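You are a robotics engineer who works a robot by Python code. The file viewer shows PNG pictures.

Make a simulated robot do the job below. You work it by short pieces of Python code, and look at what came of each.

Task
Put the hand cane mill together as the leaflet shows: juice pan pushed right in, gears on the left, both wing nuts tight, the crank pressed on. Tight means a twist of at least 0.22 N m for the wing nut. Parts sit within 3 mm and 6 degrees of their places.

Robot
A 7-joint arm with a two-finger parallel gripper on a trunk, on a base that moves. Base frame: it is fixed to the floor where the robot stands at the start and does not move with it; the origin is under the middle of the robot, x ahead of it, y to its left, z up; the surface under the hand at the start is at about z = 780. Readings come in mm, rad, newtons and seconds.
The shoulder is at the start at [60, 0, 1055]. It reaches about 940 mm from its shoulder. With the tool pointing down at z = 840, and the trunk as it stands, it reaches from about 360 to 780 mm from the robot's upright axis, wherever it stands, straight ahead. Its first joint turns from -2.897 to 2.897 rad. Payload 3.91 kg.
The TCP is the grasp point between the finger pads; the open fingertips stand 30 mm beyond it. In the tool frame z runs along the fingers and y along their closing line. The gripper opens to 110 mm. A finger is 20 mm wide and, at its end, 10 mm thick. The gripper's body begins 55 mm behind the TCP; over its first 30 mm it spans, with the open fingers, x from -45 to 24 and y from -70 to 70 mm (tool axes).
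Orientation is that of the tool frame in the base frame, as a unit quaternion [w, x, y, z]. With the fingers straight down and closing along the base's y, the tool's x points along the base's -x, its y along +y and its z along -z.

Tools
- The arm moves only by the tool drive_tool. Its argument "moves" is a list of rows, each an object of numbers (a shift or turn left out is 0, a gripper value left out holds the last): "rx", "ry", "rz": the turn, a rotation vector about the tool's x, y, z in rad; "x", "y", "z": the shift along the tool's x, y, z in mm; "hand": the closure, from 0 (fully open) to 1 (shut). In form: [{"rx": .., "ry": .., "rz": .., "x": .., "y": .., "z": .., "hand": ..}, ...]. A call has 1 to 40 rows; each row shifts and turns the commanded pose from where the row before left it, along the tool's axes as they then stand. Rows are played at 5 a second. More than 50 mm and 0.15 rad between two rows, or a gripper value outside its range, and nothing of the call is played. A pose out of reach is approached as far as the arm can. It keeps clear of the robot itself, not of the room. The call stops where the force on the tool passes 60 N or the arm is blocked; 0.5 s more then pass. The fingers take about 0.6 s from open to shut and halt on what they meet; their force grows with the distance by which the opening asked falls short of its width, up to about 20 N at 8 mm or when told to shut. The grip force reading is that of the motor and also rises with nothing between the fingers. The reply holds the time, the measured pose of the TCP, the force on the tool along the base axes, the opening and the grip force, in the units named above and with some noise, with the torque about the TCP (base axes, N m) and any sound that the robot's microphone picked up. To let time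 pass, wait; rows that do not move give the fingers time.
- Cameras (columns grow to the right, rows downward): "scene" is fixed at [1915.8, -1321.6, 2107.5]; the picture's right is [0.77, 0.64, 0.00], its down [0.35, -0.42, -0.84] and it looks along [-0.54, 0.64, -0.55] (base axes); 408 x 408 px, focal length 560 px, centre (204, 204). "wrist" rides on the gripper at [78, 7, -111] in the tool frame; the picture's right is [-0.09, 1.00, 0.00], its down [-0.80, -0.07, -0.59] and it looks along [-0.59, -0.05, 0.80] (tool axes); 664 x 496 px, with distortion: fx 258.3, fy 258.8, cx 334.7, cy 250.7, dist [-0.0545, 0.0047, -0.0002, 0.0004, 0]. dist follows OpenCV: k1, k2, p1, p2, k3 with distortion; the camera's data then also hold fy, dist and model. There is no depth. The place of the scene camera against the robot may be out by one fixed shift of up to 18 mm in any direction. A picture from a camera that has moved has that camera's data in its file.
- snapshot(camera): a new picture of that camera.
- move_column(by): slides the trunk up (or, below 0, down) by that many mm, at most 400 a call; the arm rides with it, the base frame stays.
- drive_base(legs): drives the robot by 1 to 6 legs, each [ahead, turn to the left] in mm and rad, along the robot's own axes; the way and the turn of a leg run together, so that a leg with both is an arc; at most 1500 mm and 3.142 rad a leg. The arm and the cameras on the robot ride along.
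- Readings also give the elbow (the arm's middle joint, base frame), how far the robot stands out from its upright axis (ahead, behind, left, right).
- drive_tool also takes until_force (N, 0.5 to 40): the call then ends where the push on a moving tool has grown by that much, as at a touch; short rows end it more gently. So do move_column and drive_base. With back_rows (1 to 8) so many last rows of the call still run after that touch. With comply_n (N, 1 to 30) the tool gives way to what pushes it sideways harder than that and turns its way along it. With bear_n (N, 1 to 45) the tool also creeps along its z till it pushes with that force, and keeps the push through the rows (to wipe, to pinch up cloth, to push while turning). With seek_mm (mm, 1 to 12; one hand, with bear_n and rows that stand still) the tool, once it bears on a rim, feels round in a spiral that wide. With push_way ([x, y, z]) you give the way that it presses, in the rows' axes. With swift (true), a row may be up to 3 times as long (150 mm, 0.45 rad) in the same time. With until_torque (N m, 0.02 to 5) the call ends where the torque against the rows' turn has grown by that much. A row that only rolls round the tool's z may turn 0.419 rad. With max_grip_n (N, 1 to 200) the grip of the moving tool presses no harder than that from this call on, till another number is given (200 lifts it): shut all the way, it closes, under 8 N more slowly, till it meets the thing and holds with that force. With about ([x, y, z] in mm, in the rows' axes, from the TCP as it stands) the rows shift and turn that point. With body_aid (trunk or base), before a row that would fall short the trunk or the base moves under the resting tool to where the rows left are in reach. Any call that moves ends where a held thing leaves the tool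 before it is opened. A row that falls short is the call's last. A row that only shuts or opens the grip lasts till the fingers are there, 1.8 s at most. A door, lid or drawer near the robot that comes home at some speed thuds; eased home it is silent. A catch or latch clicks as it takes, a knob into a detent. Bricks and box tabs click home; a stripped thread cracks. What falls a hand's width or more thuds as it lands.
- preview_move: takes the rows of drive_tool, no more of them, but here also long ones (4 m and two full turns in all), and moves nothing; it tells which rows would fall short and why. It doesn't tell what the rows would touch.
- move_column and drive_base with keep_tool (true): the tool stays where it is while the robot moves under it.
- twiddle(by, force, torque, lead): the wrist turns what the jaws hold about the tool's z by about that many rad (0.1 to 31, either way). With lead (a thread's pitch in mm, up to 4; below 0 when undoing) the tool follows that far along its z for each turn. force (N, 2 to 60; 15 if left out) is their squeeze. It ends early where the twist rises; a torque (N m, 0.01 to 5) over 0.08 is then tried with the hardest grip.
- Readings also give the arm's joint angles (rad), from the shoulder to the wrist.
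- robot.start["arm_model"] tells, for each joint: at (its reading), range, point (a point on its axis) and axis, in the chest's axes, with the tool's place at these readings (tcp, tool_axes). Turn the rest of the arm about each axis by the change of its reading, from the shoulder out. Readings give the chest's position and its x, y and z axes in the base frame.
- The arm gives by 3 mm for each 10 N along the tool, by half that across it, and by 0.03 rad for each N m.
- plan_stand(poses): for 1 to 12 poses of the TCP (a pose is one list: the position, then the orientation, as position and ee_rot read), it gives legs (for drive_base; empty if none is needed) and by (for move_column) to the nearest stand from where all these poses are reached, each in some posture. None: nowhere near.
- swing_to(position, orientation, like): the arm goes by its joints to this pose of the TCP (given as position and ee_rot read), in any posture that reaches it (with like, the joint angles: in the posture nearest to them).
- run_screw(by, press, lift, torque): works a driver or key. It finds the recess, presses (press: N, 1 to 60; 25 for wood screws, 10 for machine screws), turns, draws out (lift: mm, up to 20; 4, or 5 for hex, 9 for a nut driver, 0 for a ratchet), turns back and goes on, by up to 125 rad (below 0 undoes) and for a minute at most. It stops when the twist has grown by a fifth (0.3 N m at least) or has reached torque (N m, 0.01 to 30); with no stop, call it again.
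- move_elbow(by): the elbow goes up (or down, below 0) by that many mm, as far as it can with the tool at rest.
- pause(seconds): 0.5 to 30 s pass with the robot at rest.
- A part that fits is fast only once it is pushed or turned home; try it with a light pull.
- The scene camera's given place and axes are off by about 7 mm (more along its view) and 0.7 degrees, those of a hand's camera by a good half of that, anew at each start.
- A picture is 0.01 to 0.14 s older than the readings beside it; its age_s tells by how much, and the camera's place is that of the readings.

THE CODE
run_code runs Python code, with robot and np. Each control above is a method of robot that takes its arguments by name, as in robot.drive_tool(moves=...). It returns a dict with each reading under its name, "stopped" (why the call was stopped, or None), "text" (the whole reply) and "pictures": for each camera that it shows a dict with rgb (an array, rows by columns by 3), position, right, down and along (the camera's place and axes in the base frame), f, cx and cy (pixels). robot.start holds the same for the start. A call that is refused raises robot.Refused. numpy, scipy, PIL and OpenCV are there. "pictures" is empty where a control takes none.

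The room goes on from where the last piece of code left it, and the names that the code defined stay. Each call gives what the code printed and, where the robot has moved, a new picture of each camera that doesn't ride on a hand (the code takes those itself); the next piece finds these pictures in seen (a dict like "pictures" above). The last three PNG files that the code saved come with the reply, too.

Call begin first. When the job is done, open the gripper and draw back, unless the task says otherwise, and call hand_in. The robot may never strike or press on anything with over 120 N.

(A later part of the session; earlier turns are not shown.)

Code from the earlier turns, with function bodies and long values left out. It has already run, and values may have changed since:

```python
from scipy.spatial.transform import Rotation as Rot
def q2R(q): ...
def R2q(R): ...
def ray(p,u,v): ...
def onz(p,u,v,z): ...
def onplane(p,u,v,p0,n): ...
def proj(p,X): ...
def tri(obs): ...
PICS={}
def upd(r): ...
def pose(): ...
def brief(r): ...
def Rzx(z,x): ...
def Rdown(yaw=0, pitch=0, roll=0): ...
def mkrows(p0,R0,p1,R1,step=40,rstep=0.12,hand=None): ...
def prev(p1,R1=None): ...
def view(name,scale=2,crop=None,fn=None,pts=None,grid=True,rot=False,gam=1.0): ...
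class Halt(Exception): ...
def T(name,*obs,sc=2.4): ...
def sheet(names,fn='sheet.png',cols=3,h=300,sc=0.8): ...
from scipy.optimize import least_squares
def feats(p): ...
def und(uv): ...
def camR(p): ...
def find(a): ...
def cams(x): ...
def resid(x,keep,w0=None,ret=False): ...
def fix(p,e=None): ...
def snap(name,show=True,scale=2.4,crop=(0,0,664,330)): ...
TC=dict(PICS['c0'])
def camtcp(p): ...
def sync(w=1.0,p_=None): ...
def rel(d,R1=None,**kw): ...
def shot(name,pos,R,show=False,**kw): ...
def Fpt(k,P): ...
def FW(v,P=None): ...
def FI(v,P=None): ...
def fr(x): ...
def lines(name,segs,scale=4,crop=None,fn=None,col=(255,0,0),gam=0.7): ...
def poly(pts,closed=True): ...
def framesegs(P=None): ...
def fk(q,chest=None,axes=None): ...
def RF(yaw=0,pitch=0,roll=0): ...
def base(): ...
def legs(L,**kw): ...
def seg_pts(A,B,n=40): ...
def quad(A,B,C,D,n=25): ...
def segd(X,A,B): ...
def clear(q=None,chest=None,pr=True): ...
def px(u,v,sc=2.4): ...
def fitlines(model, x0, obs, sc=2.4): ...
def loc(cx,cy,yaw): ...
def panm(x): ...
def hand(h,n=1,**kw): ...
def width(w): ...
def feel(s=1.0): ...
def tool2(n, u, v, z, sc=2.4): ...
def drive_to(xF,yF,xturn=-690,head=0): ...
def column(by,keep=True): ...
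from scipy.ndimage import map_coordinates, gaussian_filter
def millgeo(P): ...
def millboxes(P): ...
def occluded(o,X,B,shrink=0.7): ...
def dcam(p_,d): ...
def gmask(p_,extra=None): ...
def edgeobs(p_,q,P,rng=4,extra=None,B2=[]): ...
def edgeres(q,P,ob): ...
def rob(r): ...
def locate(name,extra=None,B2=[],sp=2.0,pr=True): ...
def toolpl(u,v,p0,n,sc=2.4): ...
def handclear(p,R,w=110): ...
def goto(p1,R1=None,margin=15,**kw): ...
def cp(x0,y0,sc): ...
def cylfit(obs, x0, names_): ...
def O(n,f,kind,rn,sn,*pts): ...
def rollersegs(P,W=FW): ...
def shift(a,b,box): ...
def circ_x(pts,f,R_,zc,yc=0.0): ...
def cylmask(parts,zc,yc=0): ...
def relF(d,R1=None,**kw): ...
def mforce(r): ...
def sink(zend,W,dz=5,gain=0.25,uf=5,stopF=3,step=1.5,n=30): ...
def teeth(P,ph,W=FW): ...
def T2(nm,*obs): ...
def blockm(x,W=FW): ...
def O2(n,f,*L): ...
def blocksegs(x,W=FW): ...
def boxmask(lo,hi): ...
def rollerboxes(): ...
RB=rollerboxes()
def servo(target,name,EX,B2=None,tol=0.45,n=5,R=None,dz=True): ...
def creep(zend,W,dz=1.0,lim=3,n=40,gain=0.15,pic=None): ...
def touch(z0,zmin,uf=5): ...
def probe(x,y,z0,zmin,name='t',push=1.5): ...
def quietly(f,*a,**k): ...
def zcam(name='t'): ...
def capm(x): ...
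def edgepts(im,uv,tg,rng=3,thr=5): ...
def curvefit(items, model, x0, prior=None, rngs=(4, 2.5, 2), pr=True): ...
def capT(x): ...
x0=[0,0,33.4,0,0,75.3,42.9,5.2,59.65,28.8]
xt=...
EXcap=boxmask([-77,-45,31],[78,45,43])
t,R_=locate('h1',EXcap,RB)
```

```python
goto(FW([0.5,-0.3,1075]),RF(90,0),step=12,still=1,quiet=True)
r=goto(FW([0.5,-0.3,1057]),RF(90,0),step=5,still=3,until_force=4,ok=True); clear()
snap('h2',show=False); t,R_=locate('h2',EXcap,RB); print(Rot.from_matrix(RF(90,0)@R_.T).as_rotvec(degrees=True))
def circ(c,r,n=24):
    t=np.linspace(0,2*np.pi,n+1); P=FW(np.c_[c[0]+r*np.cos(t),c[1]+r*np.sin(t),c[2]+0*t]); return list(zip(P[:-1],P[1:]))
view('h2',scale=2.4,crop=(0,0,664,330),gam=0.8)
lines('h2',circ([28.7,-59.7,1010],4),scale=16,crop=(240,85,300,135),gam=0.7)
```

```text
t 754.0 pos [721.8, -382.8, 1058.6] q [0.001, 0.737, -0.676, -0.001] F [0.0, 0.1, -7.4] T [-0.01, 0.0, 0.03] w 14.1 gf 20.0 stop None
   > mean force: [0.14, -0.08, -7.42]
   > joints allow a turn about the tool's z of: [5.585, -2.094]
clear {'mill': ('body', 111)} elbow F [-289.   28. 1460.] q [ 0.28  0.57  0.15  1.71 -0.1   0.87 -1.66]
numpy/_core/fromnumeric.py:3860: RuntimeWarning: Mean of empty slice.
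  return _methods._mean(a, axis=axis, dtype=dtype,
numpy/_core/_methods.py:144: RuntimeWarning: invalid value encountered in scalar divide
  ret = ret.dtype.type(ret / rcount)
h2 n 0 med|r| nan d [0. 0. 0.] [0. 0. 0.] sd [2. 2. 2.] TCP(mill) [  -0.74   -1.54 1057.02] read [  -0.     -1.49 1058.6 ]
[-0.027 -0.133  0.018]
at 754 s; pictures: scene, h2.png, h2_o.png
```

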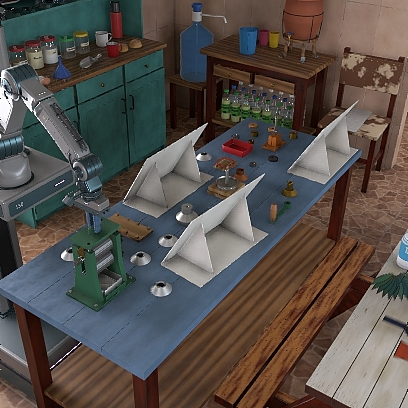

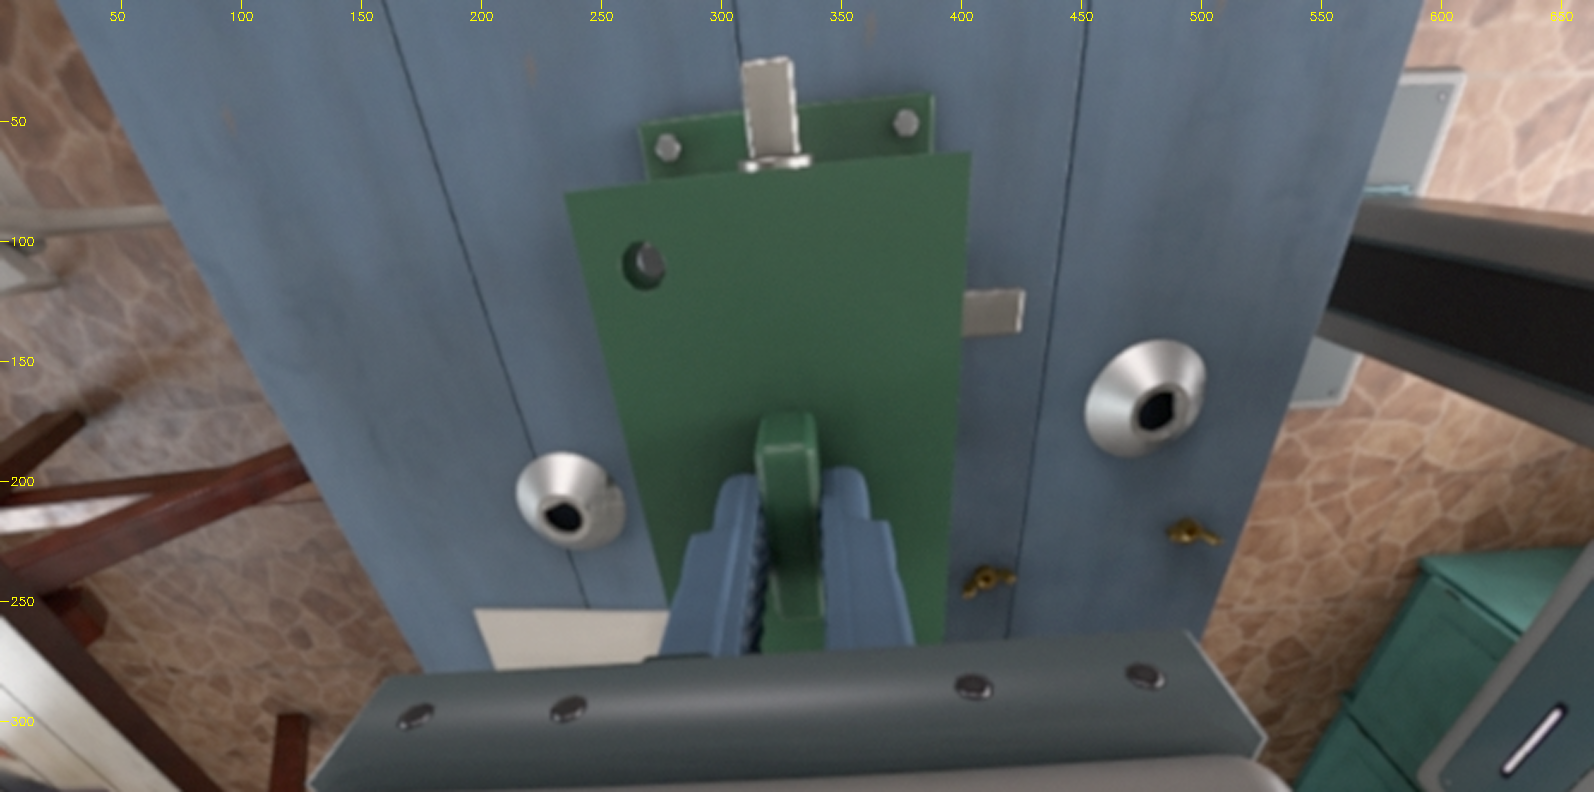

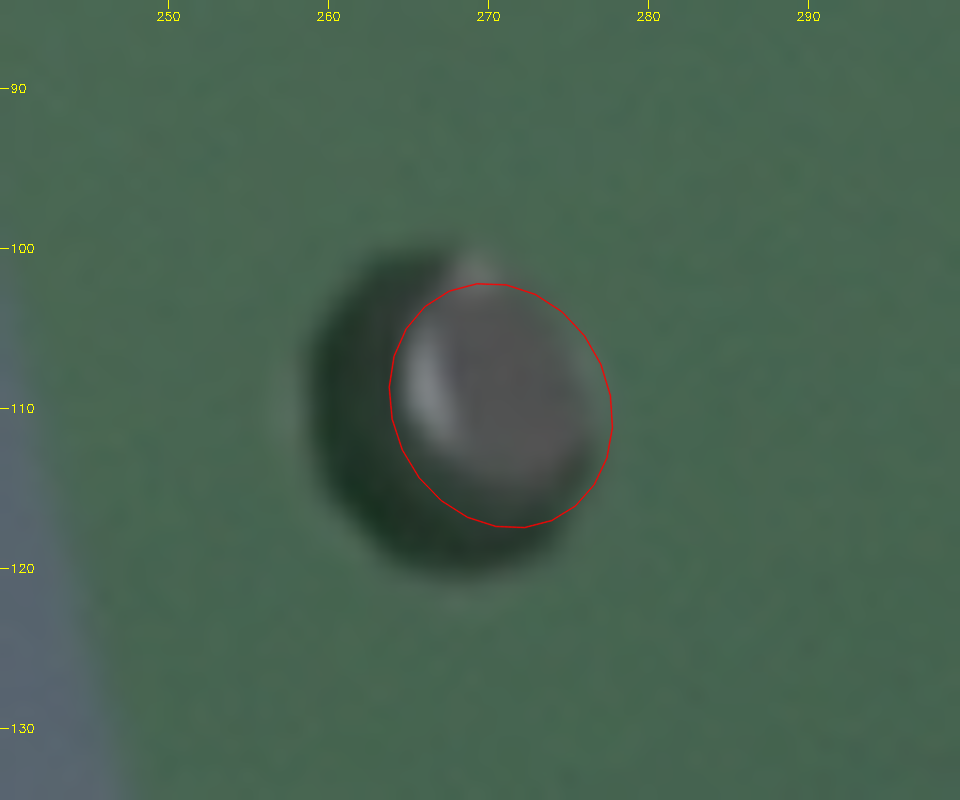

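```python
sync()
relF([0.3,0.5,-4],step=2,margin=None,still=3,blend=0,quiet=True)
snap('h3',show=False)
def holeview(n):
    p_=PICS[n]; Rt=camR(p_)@camR(TC).T; tcp=p_['position']-Rt@TC['position']
    hb=FI(tcp+Rt@np.array([59.69,-28.52,41.7]))
    print('hole bottom F',hb.round(2))
    lines(n,circ(hb,4.85)+circ([hb[0],hb[1],1010],4),scale=16,crop=(240,85,300,135),gam=0.6)
holeview('h3'); r=feel(0.6)
```

```text
hole bottom F [  28.86  -59.84 1011.76]
pos [721.4, -380.9, 1053.3] F(mill) [  -0.2    0.4 1053.3] ['mean force: [0.15, -0.6, -7.23]'] T [-0.02, -0.03, 0.03] w 14.1 gf 19.9
at 756 s; pictures: scene, h3_o.png
```

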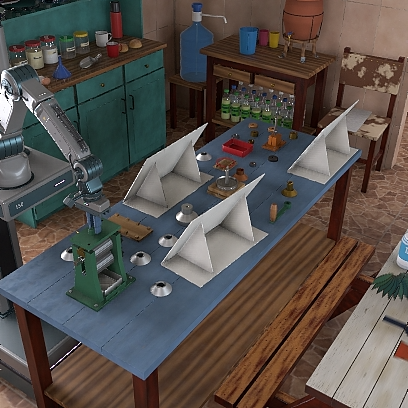

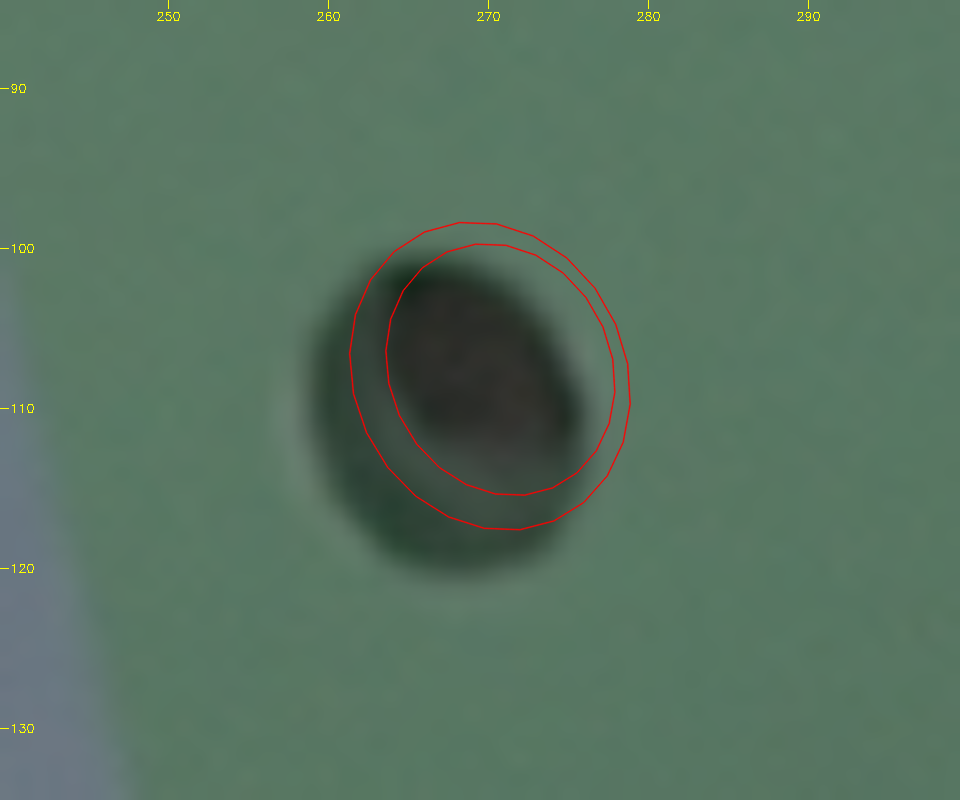

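```python
relF([0,-0.4,0],margin=None,still=1,blend=0,quiet=True)
ok=creep(1044,7.4,dz=1.0,lim=3); print(ok)
snap('h4',show=False); holeview('h4')
```

```text
[   0.1   -1.3 1052.7] [ 0.3 -0.2 -7.1] [0.01, 0.06, 0.02] 14.1
[  -0.7    0.5 1051.9] [ 0.1 -0.4 -7.4] [-0.05, 0.02, 0.0] 14.1
[   0.1   -0.2 1050. ] [ 0.1 -0.  -7.8] [-0.02, -0.01, -0.03] 14.1
[   0.3   -0.1 1048.9] [-0.2 -0.5 -7.5] [-0.06, 0.0, 0.01] 14.1
[  -0.3    0.  1049.4] [-0.  -0.9 -7.4] [-0.05, 0.0, 0.01] 14.1
[   0.8    0.4 1048.7] [ 0.  -0.7 -7.6] [-0.01, -0.02, 0.01] 14.1
[   0.2    0.7 1046.6] [ 0.3 -1.5 -6.7] [-0.07, 0.0, 0.0] 14.1
[   1.     0.5 1045.6] [ 0.1 -0.8 -7.7] [-0.06, -0.01, 0.01] 14.1
[  -0.7   -1.2 1043.4] [-0.1 -0.7 -7. ] [0.01, -0.01, 0.01] 14.1
[   1.1    0.3 1043.2] [-0.3 -0.6 -7.3] [-0.03, -0.02, -0.04] 14.1
[   0.2    0.1 1043.4] [ 0.2 -0.1 -7.5] [-0.04, 0.01, -0.02] 14.1
True
hole bottom F [  27.98  -59.24 1000.76]
at 766 s; pictures: scene, h4_o.png
```

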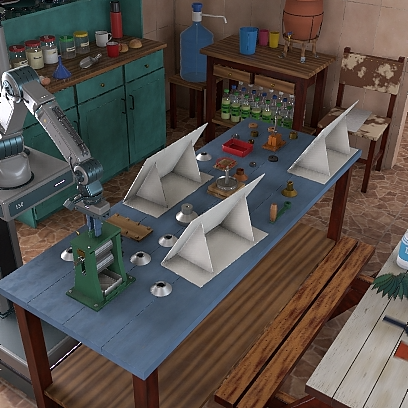

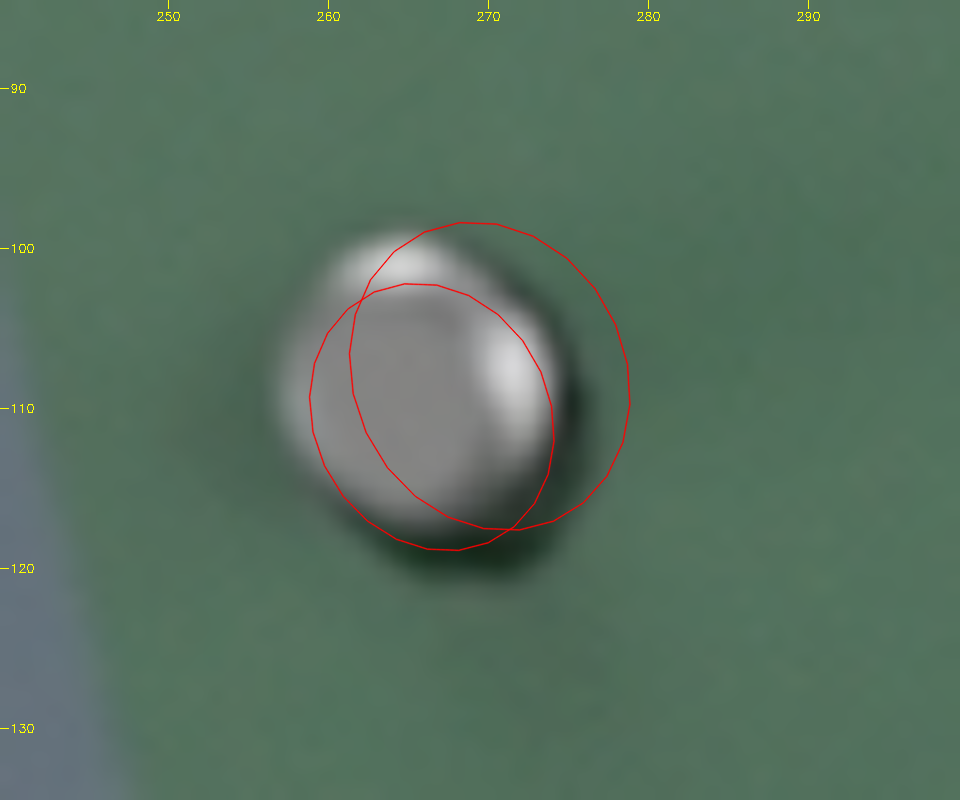

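```python
ok=creep(1028,7.4,dz=1.0,lim=7.4); print(ok)
snap('h5',show=False); print(shift('h1','h5',(312,165,344,195)))
view('h5',scale=4,crop=(190,20,480,300),gam=0.7); r=feel(0.8)
```

```text
[   0.6   -0.6 1042.3] [-0.2 -0.1 -7.3] [0.03, -0.02, -0.02] 14.1
[  -0.5   -0.7 1041.8] [ 0.1 -0.8 -7.3] [-0.01, -0.03, 0.02] 14.1
[  -0.3    0.1 1041. ] [ 0.1  0.  -7.1] [0.01, -0.03, 0.0] 14.1
[   0.9    0.2 1040.5] [ 0.3  0.6 -7.5] [0.02, 0.01, 0.04] 14.1
[  -0.5   -0.2 1037.9] [-0.1 -0.4 -7.2] [-0.03, -0.05, 0.03] 14.1
[  -0.5   -0.1 1037.6] [ 0.3 -0.5 -7.4] [0.01, 0.01, 0.03] 14.1
[  -0.4   -0.5 1037.2] [ 0.2  0.3 -5.9] [-0.1, -0.05, 0.03] 14.1
[  -0.3   -0.6 1037.2] [-0.6  0.2 -2.8] [-0.07, -0.05, 0.01] 14.1
[  -0.3   -0.6 1037.2] [-0.4  0.3 -0.1] [-0.06, 0.02, -0.01] 14.1
[  -0.3   -0.6 1037.2] [-0.7 -0.1  2.7] [-0.04, 0.04, -0.02] 14.1
False
(-0.05, 0.02, 0.993)
pos [721.4, -381.9, 1037.2] F(mill) [  -0.3   -0.6 1037.2] ['mean force: [-0.32, 0.48, 2.63]'] T [-0.04, 0.0, 0.01] w 14.1 gf 20.6
at 776 s; pictures: scene, h5.png
```

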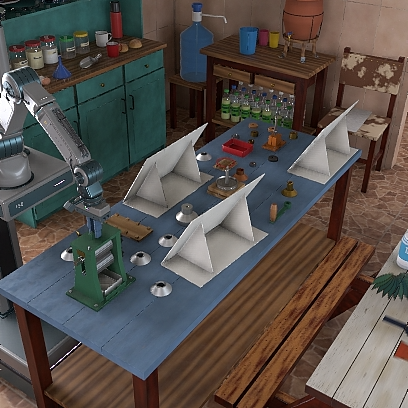

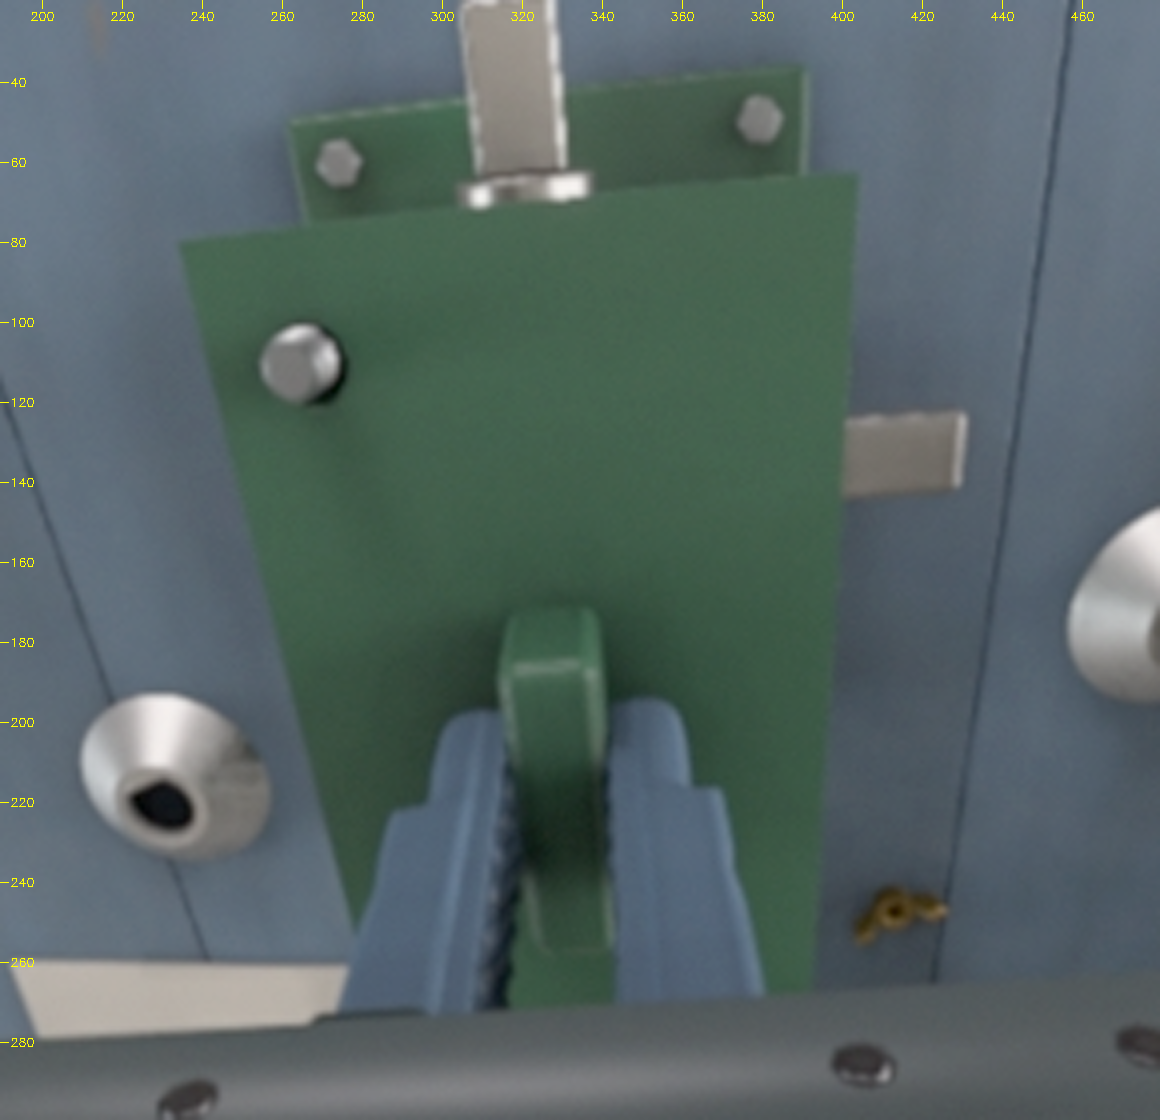

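```python
relF([0,0,1.0],margin=None,still=2,blend=0,quiet=True)
r=hand(width(36),3)
snap('h6',show=False); print(shift('h5','h6',(312,165,344,195)),shift('h5','h6',(226,70,256,92)))
relF([0,0,50],step=10,margin=None,still=1,quiet=True)
sync()
goto(FW([-130,-10,1100]),RF(0,30),step=25,still=1,quiet=True); clear()
prev(FW([-120,0,1010]),RF(0,40))
snap('h7',show=False); view('h7',scale=2.4,crop=(0,0,664,330),gam=0.8)
```

```text
t 778.9 pos [721.6, -381.9, 1037.1] q [0.001, 0.737, -0.676, 0.0] F [0.2, 0.0, 0.4] T [-0.03, 0.01, 0.0] w 36.0 gf 0.1 stop None
   > mean force: [0.14, -0.06, -0.95]
   > joints allow a turn about the tool's z of: [5.585, -2.094]
(-0.01, 0.14, 0.993) (-0.11, 0.06, 0.988)
clear {'mill': ('body', 184)} elbow F [-458.   61. 1537.] q [ 0.51  0.08  0.19  2.44  0.86  0.19 -1.14]
every row is in reach
at 784 s; pictures: scene, h7.png
```

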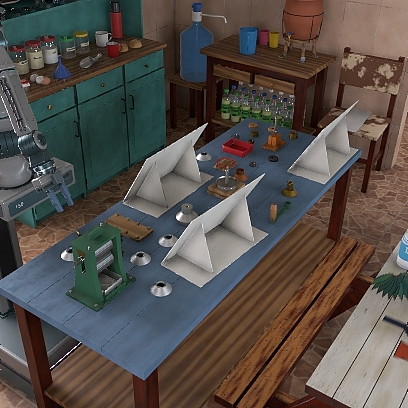

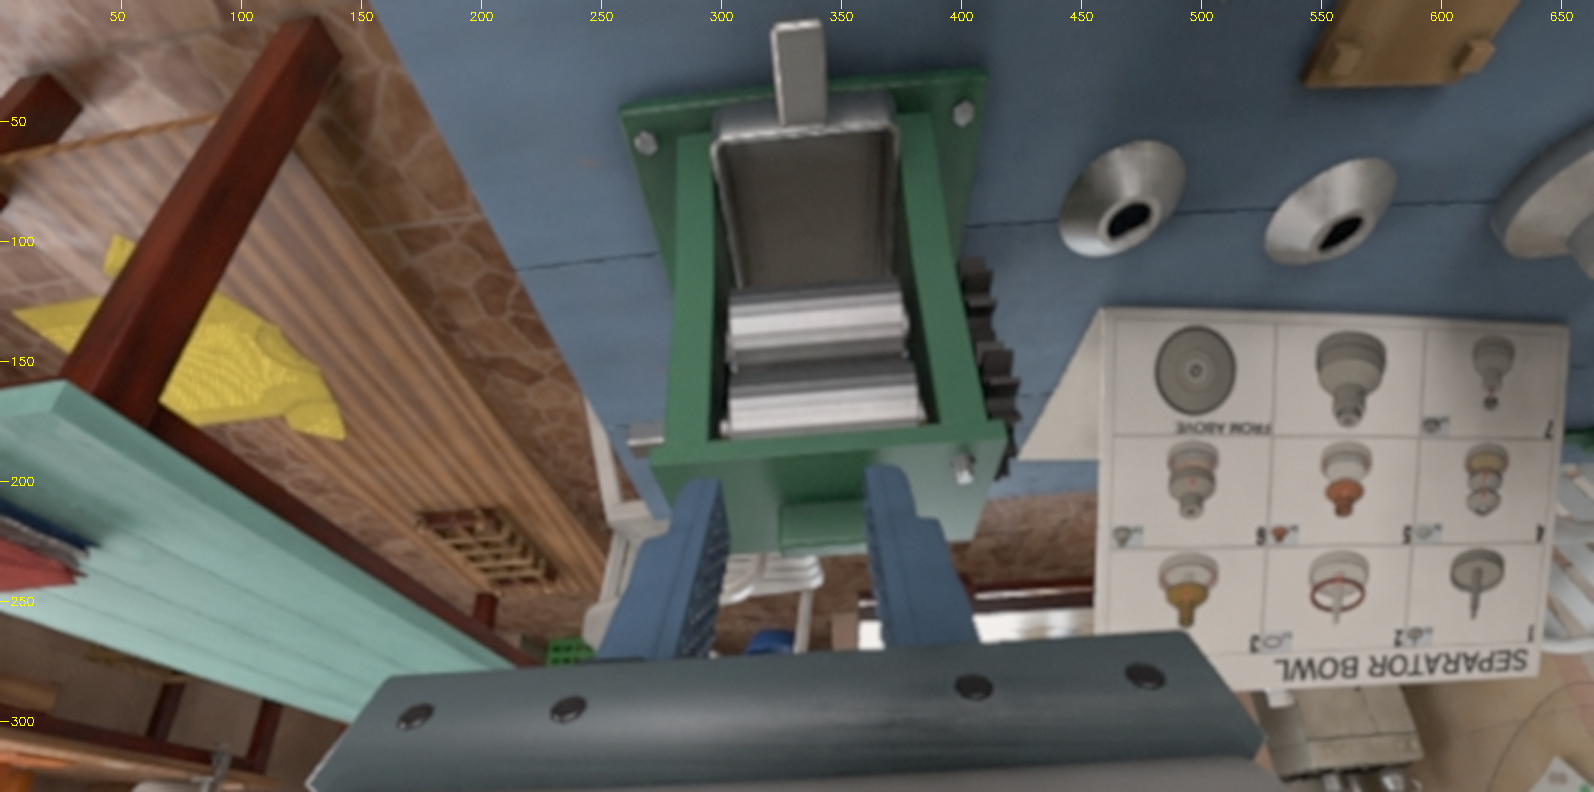

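```python
hand(0.0,1)
prev(FW([-105,0,1020]),RF(0,48))
goto(FW([-105,0,1020]),RF(0,48),step=20,still=2); clear()
snap('h8',show=False)
CAPB=[(np.array([-43,-76,992]),np.array([43,76,1001]))]
print(RB[:2])
view('h8',scale=5,crop=(220,120,460,290),gam=0.8,rot=True)
```

```text
t 784.8 pos [591.7, -401.1, 1098.8] q [0.258, -0.044, 0.965, 0.012] F [0.2, 0.1, 1.1] T [-0.05, -0.03, 0.01] w 110.1 gf 0.1 stop None
   > mean force: [-0.25, -0.1, 0.34]
   > joints allow a turn about the tool's z of: [4.189, -4.014]
would fall short: row 3 (row 3: joint 4 at its end (1 is at the shoulder); short by 9.0 mm and 0.035 rad; the last pose is in reach with the trunk moved by -50.0 mm; with body_aid the robot looks for a place from which the rows are in reach)
t 786.5 pos [615.2, -391.8, 1032.0] q [0.38, -0.045, 0.924, 0.02] F [-1.0, 0.3, -0.4] T [-0.01, 0.02, 0.01] w 110.1 gf 0.0 stop None
   > out of reach, approached as far as the arm can: row 5 (row 5: joint 4 at its end (1 is at the shoulder); short by 12.0 mm and 0.052 rad)
   > joints allow a turn about the tool's z of: [6.109, -1.745]
Traceback (most recent call last):
  File "code115", line 3, in <module>
    goto(FW([-105,0,1020]),RF(0,48),step=20,still=2); clear()
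    ~~~~^^^^^^^^^^^^^^^^^^^^^^^^^^^^^^^^^^^^^^^^^^^^
  File "code51", line 17, in goto
    return _goto(p1,R1,**kw)
  File "code18", line 24, in goto
    if bad and not ok: raise Halt('move ended early')
                       ^^^^^^^^^^^^^^^^^^^^^^^^^^^^^^
Halt: move ended early
at 786 s; pictures: scene
```

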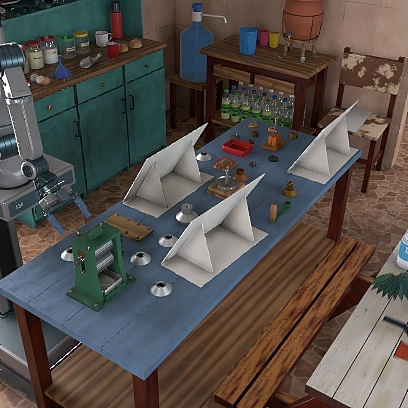

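```python
column(-110,True)
prev(FW([-105,0,1012]),RF(0,50))
goto(FW([-105,0,1012]),RF(0,50),step=20,still=2); clear()
snap('h8',show=False)
print(RB[:2])
view('h8',scale=5,crop=(220,120,460,290),gam=0.8,rot=True)
```

```text
t 788.8 pos [615.2, -392.6, 1032.7] q [0.381, -0.043, 0.923, 0.02] F [-0.6, -0.2, -0.6] T [0.0, -0.02, -0.01] w 110.1 gf 0.0 stop None
[136.9, -346.7, 1051.4]
clear {'mill': ('body', 122)} elbow F [-483.   74. 1431.] q [ 0.34  0.    0.01  2.48  1.96  0.25 -2.2 ]
every row is in reach
t 789.9 pos [616.6, -390.1, 1011.4] q [0.422, -0.041, 0.905, 0.016] F [-0.7, 0.1, -0.1] T [-0.01, 0.01, 0.03] w 110.1 gf 0.1 stop None
   > mean force: [-0.36, -0.39, 0.11]
   > joints allow a turn about the tool's z of: [6.109, -0.175]
clear {'mill': ('body', 109)} elbow F [-458.   66. 1428.] q [ 0.31  0.07 -0.01  2.55  2.49  0.4  -2.74]
[[(array([1., 0., 0.]), np.float64(30.2)), (array([0.866, 0.   , 0.5  ]), np.float64(476.0999999999999)), (array([0.5  , 0.   , 0.866]), np.float64(802.5214550949623)), (array([0., 0., 1.]), np.float64(922.0)), (array([-0.5  ,  0.   ,  0.866]), np.float64(802.5214550949624)), (array([-0.866,  0.   ,  0.5  ]), np.float64(476.10000000000025)), (array([-1.,  0.,  0.]), np.float64(30.20000000000011)), (array([-0.866,  0.   , -0.5  ]), np.float64(-415.69999999999976)), (array([-0.5  ,  0.   , -0.866]), np.float64(-742.121455094962)), (array([-0.,  0., -1.]), np.float64(-861.5999999999999)), (array([ 0.5  ,  0.   , -0.866]), np.float64(-742.1214550949627)), (array([ 0.866,  0.   , -0.5  ]), np.float64(-415.7000000000004)), (array([0., 1., 0.]), 45.7), (array([ 0., -1.,  0.]), 46.2)], [(array([1., 0., 0.]), np.float64(35.7)), (array([0.866, 0.   , 0.5  ]), np.float64(481.5999999999999)), (array([0.5  , 0.   , 0.866]), np.float64(808.0214550949623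)), (array([0., 0., 1.]), np.float64(927.5)), (array([-0.5  ,  0.   ,  0.866]), np.float64(808.0214550949624)), (array([-0.866,  0.   ,  0.5  ]), np.float64(481.60000000000025)), (array([-1.,  0.,  0.]), np.float64(35.70000000000011)), (array([-0.866,  0.   , -0.5  ]), np.float64(-410.19999999999976)), (array([-0.5  ,  0.   , -0.866]), np.float64(-736.621455094962)), (array([-0.,  0., -1.]), np.float64(-856.0999999999999)), (array([ 0.5  ,  0.   , -0.866]), np.float64(-736.6214550949627)), (array([ 0.866,  0.   , -0.5  ]), np.float64(-410.2000000000004)), (array([0., 1., 0.]), 92.7), (array([ 0., -1.,  0.]), -76.3)]]
at 790 s; pictures: scene, h8.png
```

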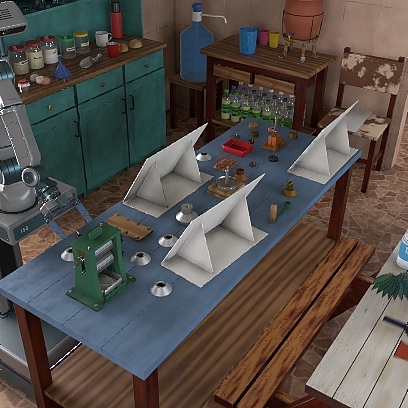

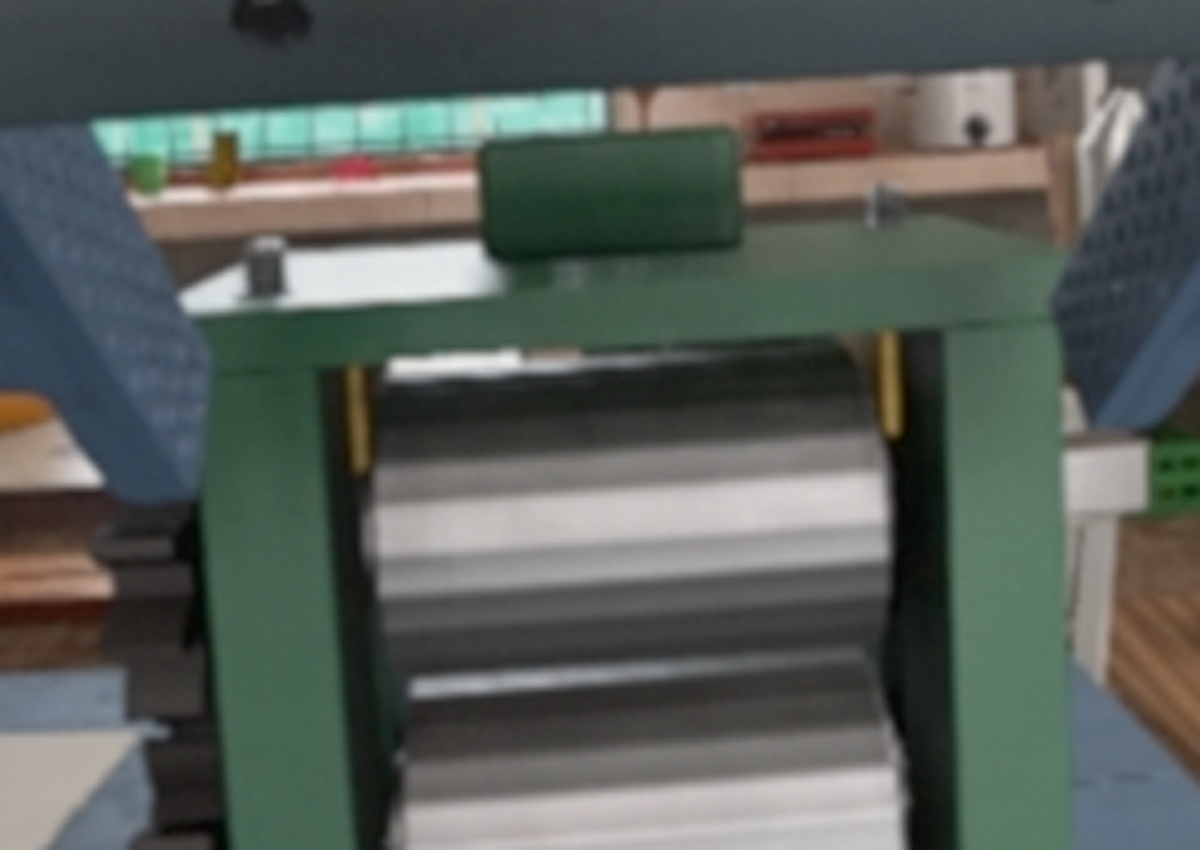

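```python
def bx(lo,hi):
    return [(np.array([1.,0,0]),hi[0]),(np.array([-1.,0,0]),-lo[0]),(np.array([0,1.,0]),hi[1]),(np.array([0,-1.,0]),-lo[1]),(np.array([0,0,1.]),hi[2]),(np.array([0,0,-1.]),-lo[2])]
RBC=RB+[bx([-43.5,-76,991],[43.5,76,1002]),bx([-8,-25,1000],[8,25,1026])]
t,R_=locate('h8',None,RBC); t,R_=locate('h7',None,RBC)
def capsegs(zt,zb=991.8,ztip=1010):
    S=[(FW([-42.3,-75.4,z]),FW([-42.3,75.4,z])) for z in(zt,zb)]+[(FW([42.3,-75.4,zt]),FW([42.3,75.4,zt]))]
    for c in([-28.6,59.8],[28.7,-59.7]): S+=circ(c+[ztip],4,12)
    return S
lines('h8L',capsegs(1000.8),scale=7,crop=(235,190,445,270),gam=0.8,fn='a.png')
lines('h7L',capsegs(1000.8),scale=7,crop=(255,160,435,240),gam=0.8,fn='b.png')
```

```text
h8 n 147 med|r| 0.2 d [ 0.99  0.23 -0.04] [-0.02 -0.01 -0.01] sd [0.36 0.54 1.65] TCP(mill) [-105.02    1.26 1011.03] read [-105.44    0.49 1011.4 ]
h7 n 164 med|r| 0.15 d [0.28 0.52 1.32] [ 0.01 -0.01  0.03] sd [0.63 0.65 1.09] TCP(mill) [-130.32   -8.79 1099.7 ] read [-131.32   -8.37 1098.9 ]
at 790 s; pictures: a.png, b.png
```

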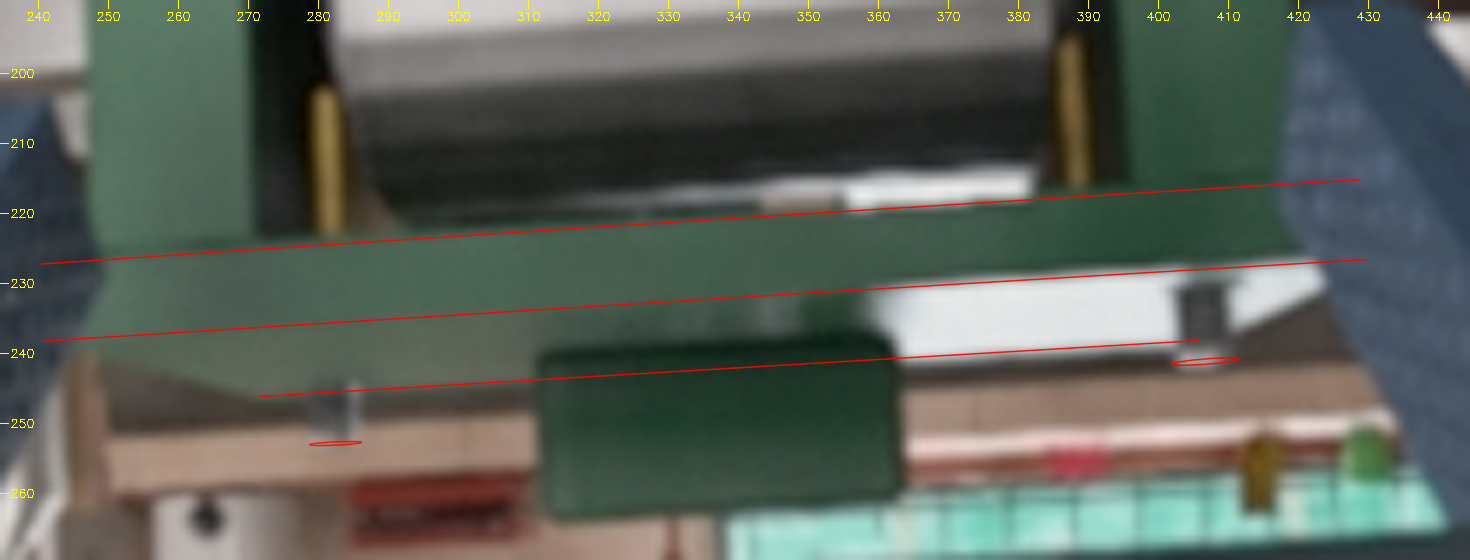

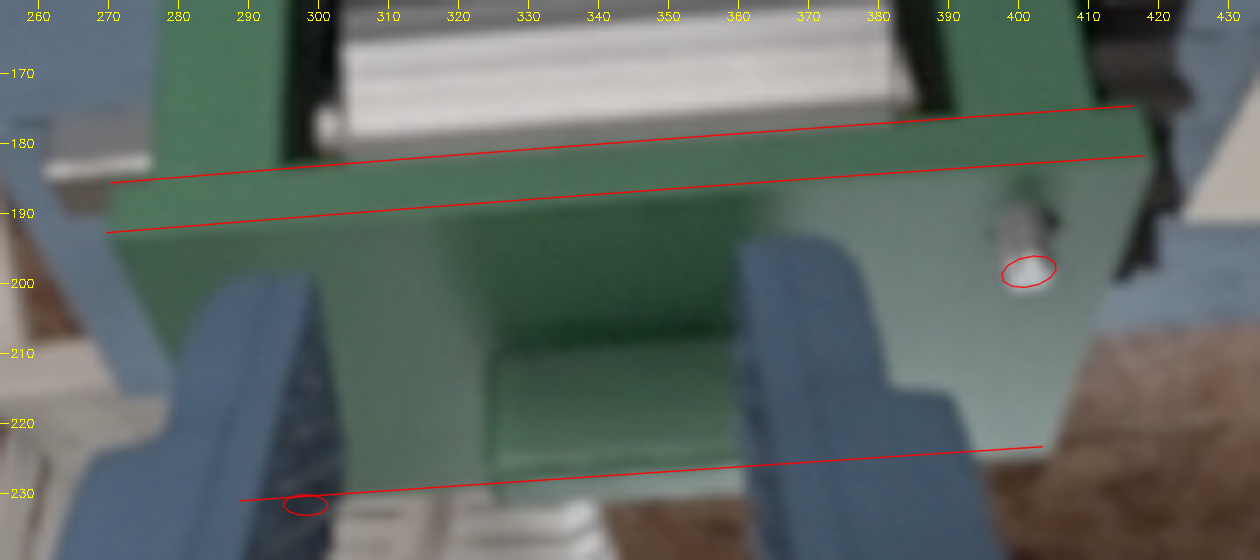

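```python
goto(FW([-135,20,1080]),RF(0,42),step=25,quiet=True); clear()
goto(FW([-140,100,1090]),RF(0,15),step=25,rstep=0.08,quiet=True,hand=width(50)); clear()
goto(FW([-126,198,1000]),RF(0,0),step=25,rstep=0.08,still=1); clear()
```

```text
clear {'mill': ('body', 174)} elbow F [-548.  105. 1431.] q [ 0.43 -0.19  0.15  2.47  0.98  0.24 -1.15]
clear {'mill': ('body', 168)} elbow F [-514.  116. 1432.] q [ 0.76 -0.12  0.75  2.19  0.1   0.78 -0.06]
t 794.4 pos [578.0, -193.4, 999.7] q [0.0, -0.044, 0.999, -0.001] F [0.5, -1.0, 1.2] T [-0.01, -0.01, 0.02] w 50.0 gf 0.0 stop None
   > joints allow a turn about the tool's z of: [2.618, -4.363]
clear {'leaf1': ('body2', 169), 'mill': ('body', 89)} elbow F [-374.   45. 1402.] q [ 0.47  0.34  0.87  2.08 -0.34  0.87  0.6 ]
at 794 s; pictures: scene
```

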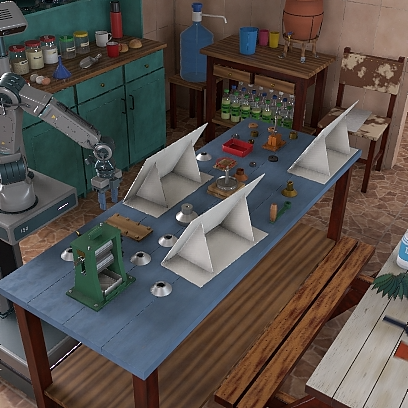

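```python
legs([[-55,0]],keep_tool=True)
r=upd(robot.move_elbow(by=60.)); sync(); clear()
shot('n1',FW([-126,198,870]),RF(0,0),step=30); clear()
view('n1',scale=6,crop=(240,110,430,260),gam=0.7)
```

```text
t 796.0 pos [577.5, -193.7, 999.8] q [-0.002, -0.045, 0.999, -0.001] F [0.4, 0.2, 0.3] T [0.0, -0.04, 0.0] w 50.0 gf 0.0 stop None
base [82.6, -349.0, 0.093] chest [81.6, -350.9, 1051.2] F [-634.918   86.585] head 0.13031491003808426
clear {'leaf1': ('body2', 169), 'mill': ('body', 90)} elbow F [-410.  113. 1396.] q [-0.12  0.35  0.15  1.9  -0.07  0.89  0.3 ]
clear {'leaf1': ('body2', 169), 'mill': ('body2', 49)} elbow F [-337.  126. 1349.] q [-0.15  0.58  0.11  1.99 -0.12  0.58  0.35]
at 799 s; pictures: scene, n1.png
```

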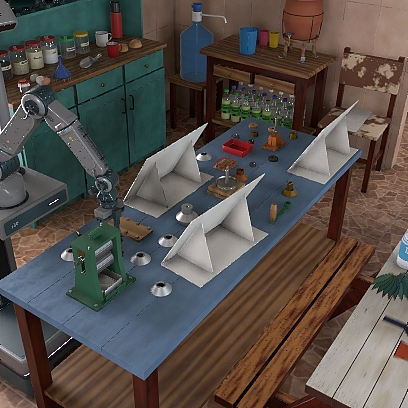

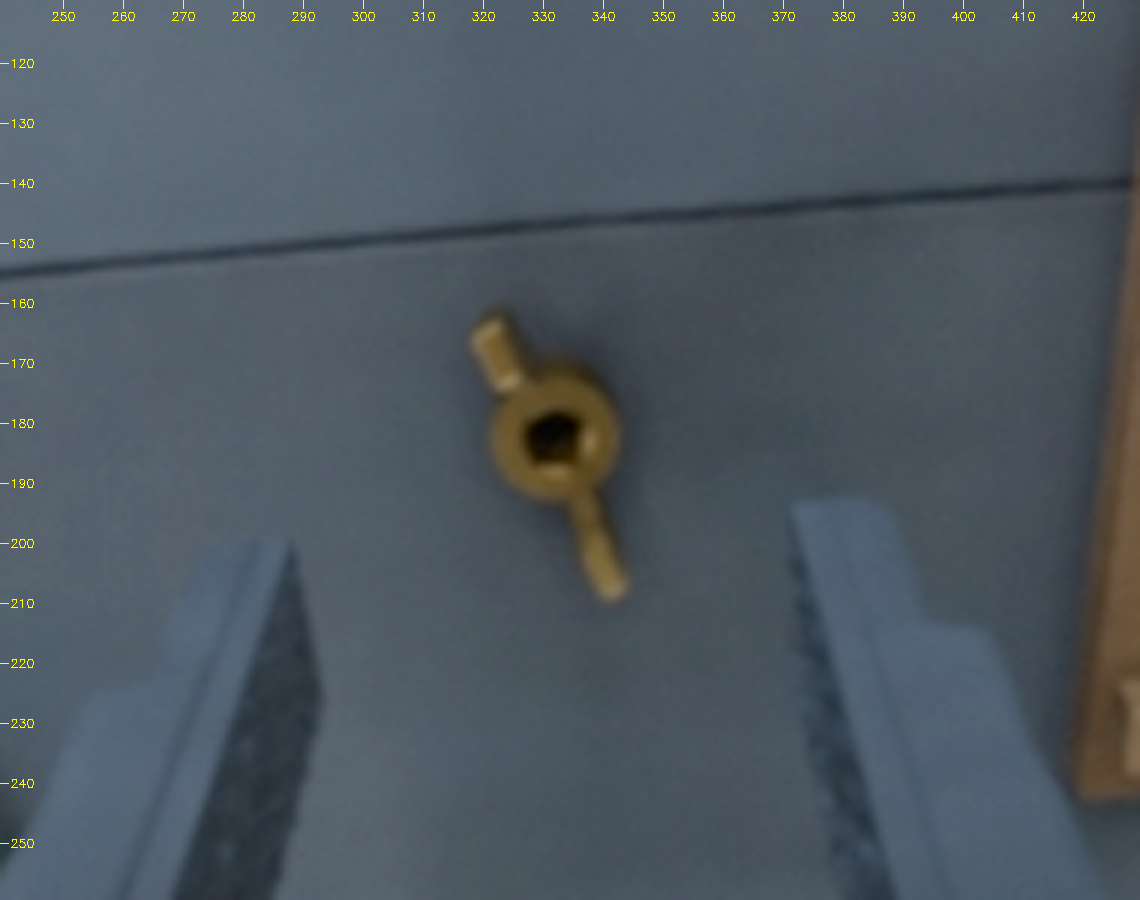

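```python
goto(FW([-126,205,900]),RF(0,0),quiet=True)
shot('n2',FW([-128,205,860]),RF(-74,0),step=30,rstep=0.14); clear()
prev(FW([-130,212,835]),RF(-74,25))
shot('n3',FW([-130,212,835]),RF(-74,25),step=20); clear()
view('n2',scale=9,crop=(275,150,385,230),gam=0.7);view('n3',scale=9,crop=(275,130,385,220),gam=0.7)
```

```text
clear {'leaf1': ('cam', 152), 'leaf2': ('body2', 179), 'mill': ('body2', 102)} elbow F [-344.  180. 1342.] q [-0.42  0.61 -0.2   1.99  0.22  0.57  1.36]
every row is in reach
clear {'leaf1': ('cam', 105), 'leaf2': ('body2', 183), 'mill': ('body', 141)} elbow F [-377.  308. 1293.] q [-0.91  0.8  -0.58  1.96 -0.04  0.55  1.8 ]
at 804 s; pictures: scene, n2.png, n3.png
```

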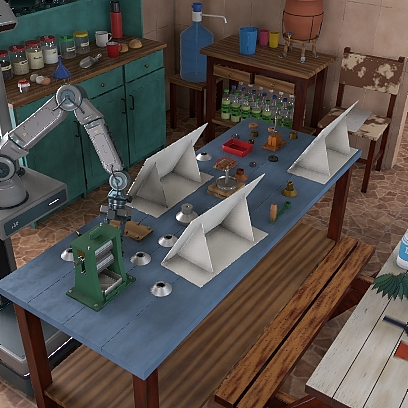

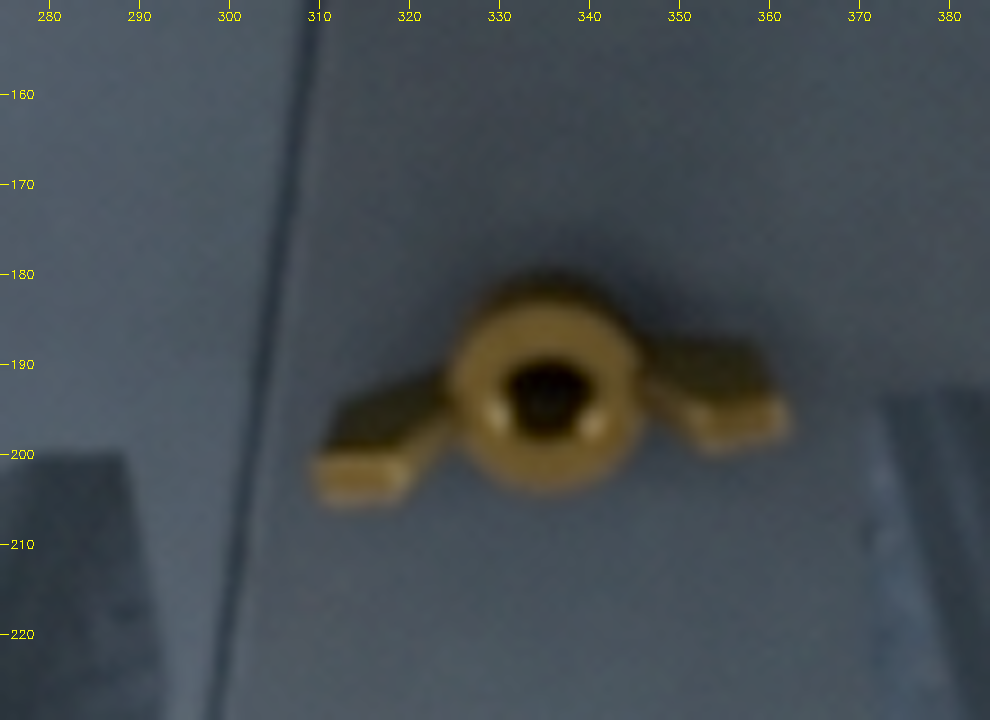

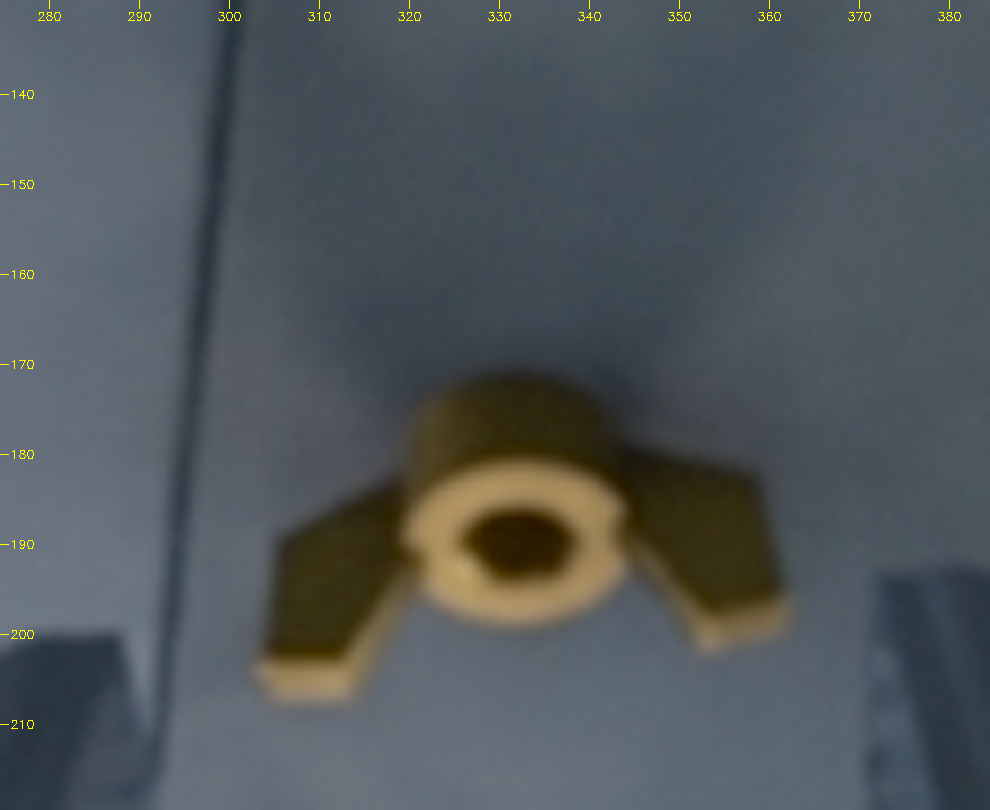

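```python
a1=cp(240,110,6);a2=cp(275,150,9);a3=cp(275,130,9)
def nutm(x):
    cx,cy,yaw,z0,zb,rb,zt,ro,ri,tw,rl,zl=x
    a=np.radians(yaw); Rm=np.array([[np.cos(a),-np.sin(a)],[np.sin(a),np.cos(a)]])
    P=lambda u,v,z: FW(np.r_[np.array([cx,cy])+Rm@[u,v],z])
    D=dict(c=P(0,0,zb),bn=P(0,rb,zb),bf=P(0,-rb,zb),b0=P(0,rb,z0))
    for s,k in((-1,'L'),(1,'R')):
        D.update({k+'no':P(s*ro,tw/2,zt),k+'ni':P(s*ri,tw/2,zt),k+'fo':P(s*ro,-tw/2,zt),k+'fi':P(s*ri,-tw/2,zt),k+'lo':P(s*rl,tw/2,zl),k+'o':P(s*ro,0,zt),k+'i':P(s*ri,0,zt)})
    return D
ob=[('n3',k,*a3(*uv)) for k,uv in dict(c=(518,543),bn=(515,460),bf=(520,625),b0=(515,372),Lno=(258,662),Lni=(345,657),Lfo=(262,700),Lfi=(350,697),Llo=(278,542),Rni=(700,620),Rno=(785,597),Rfi=(700,652),Rfo=(785,630),Rlo=(760,477)).items()]
ob+=[('n2',k,*a2(*uv)) for k,uv in dict(c=(547,398),Lno=(312,457),Lfo=(318,507),Lni=(400,452),Lfi=(405,502),Rni=(695,410),Rfi=(700,455),Rno=(782,395),Rfo=(790,440),Llo=(335,405),Rlo=(755,340),bn=(545,303),bf=(548,493),b0=(545,270)).items()]
ob+=[('n1',k,*a1(*uv)) for k,uv in dict(c=(554,438),Lo=(487,328),Li=(510,385),Ro=(615,597)).items()]
xn=fitlines(nutm,[-126,198,16,781,790,8,800,20,13,3.5,18,790],ob,sc=1)
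for n,k,u,v in ob: print(n,k,(proj(PICS[n],nutm(xn)[k])-[u,v]).round(1),end='; ')
```

```text
fit [-124.33  199.42   19.56  782.65  791.31    8.67  801.58   19.5    12.75    4.17   18.19  789.95] rms 0.84 max 2.18
n3 c [ 0.6 -0.1]; n3 bn [-1.   0.1]; n3 bf [ 2.2 -0.9]; n3 b0 [-1.4  0.1]; n3 Lno [0.1 0.2]; n3 Lni [ 0.6 -0.5]; n3 Lfo [ 1.2 -0.1]; n3 Lfi [ 1.3 -1. ]; n3 Llo [ 0.2 -0.3]; n3 Rni [ 0.1 -1.1]; n3 Rno [1.2 0.2]; n3 Rfi [ 0.6 -0.5]; n3 Rfo [1.5 0.7]; n3 Rlo [0.4 0.2]; n2 c [-0.6  0.5]; n2 Lno [-1.1  0.6]; n2 Lfo [-0.6  0.1]; n2 Lni [-1.9 -0. ]; n2 Lfi [-1.4 -0.5]; n2 Rni [-0.3  0.1]; n2 Rfi [-0.3  0.2]; n2 Rno [-0.8  0.5]; n2 Rfo [-1.2  0.7]; n2 Llo [-0.6 -0.4]; n2 Rlo [-0.6  0.5]; n2 bn [-2.1  0.4]; n2 bf [0.8 0. ]; n2 b0 [-2.  -0.2]; n1 c [0.3 1. ]; n1 Lo [0.2 1.4]; n1 Li [0.4 0.2]; n1 Ro [-0.   0.5];
at 804 s; pictures: none, as the robot has not moved
```

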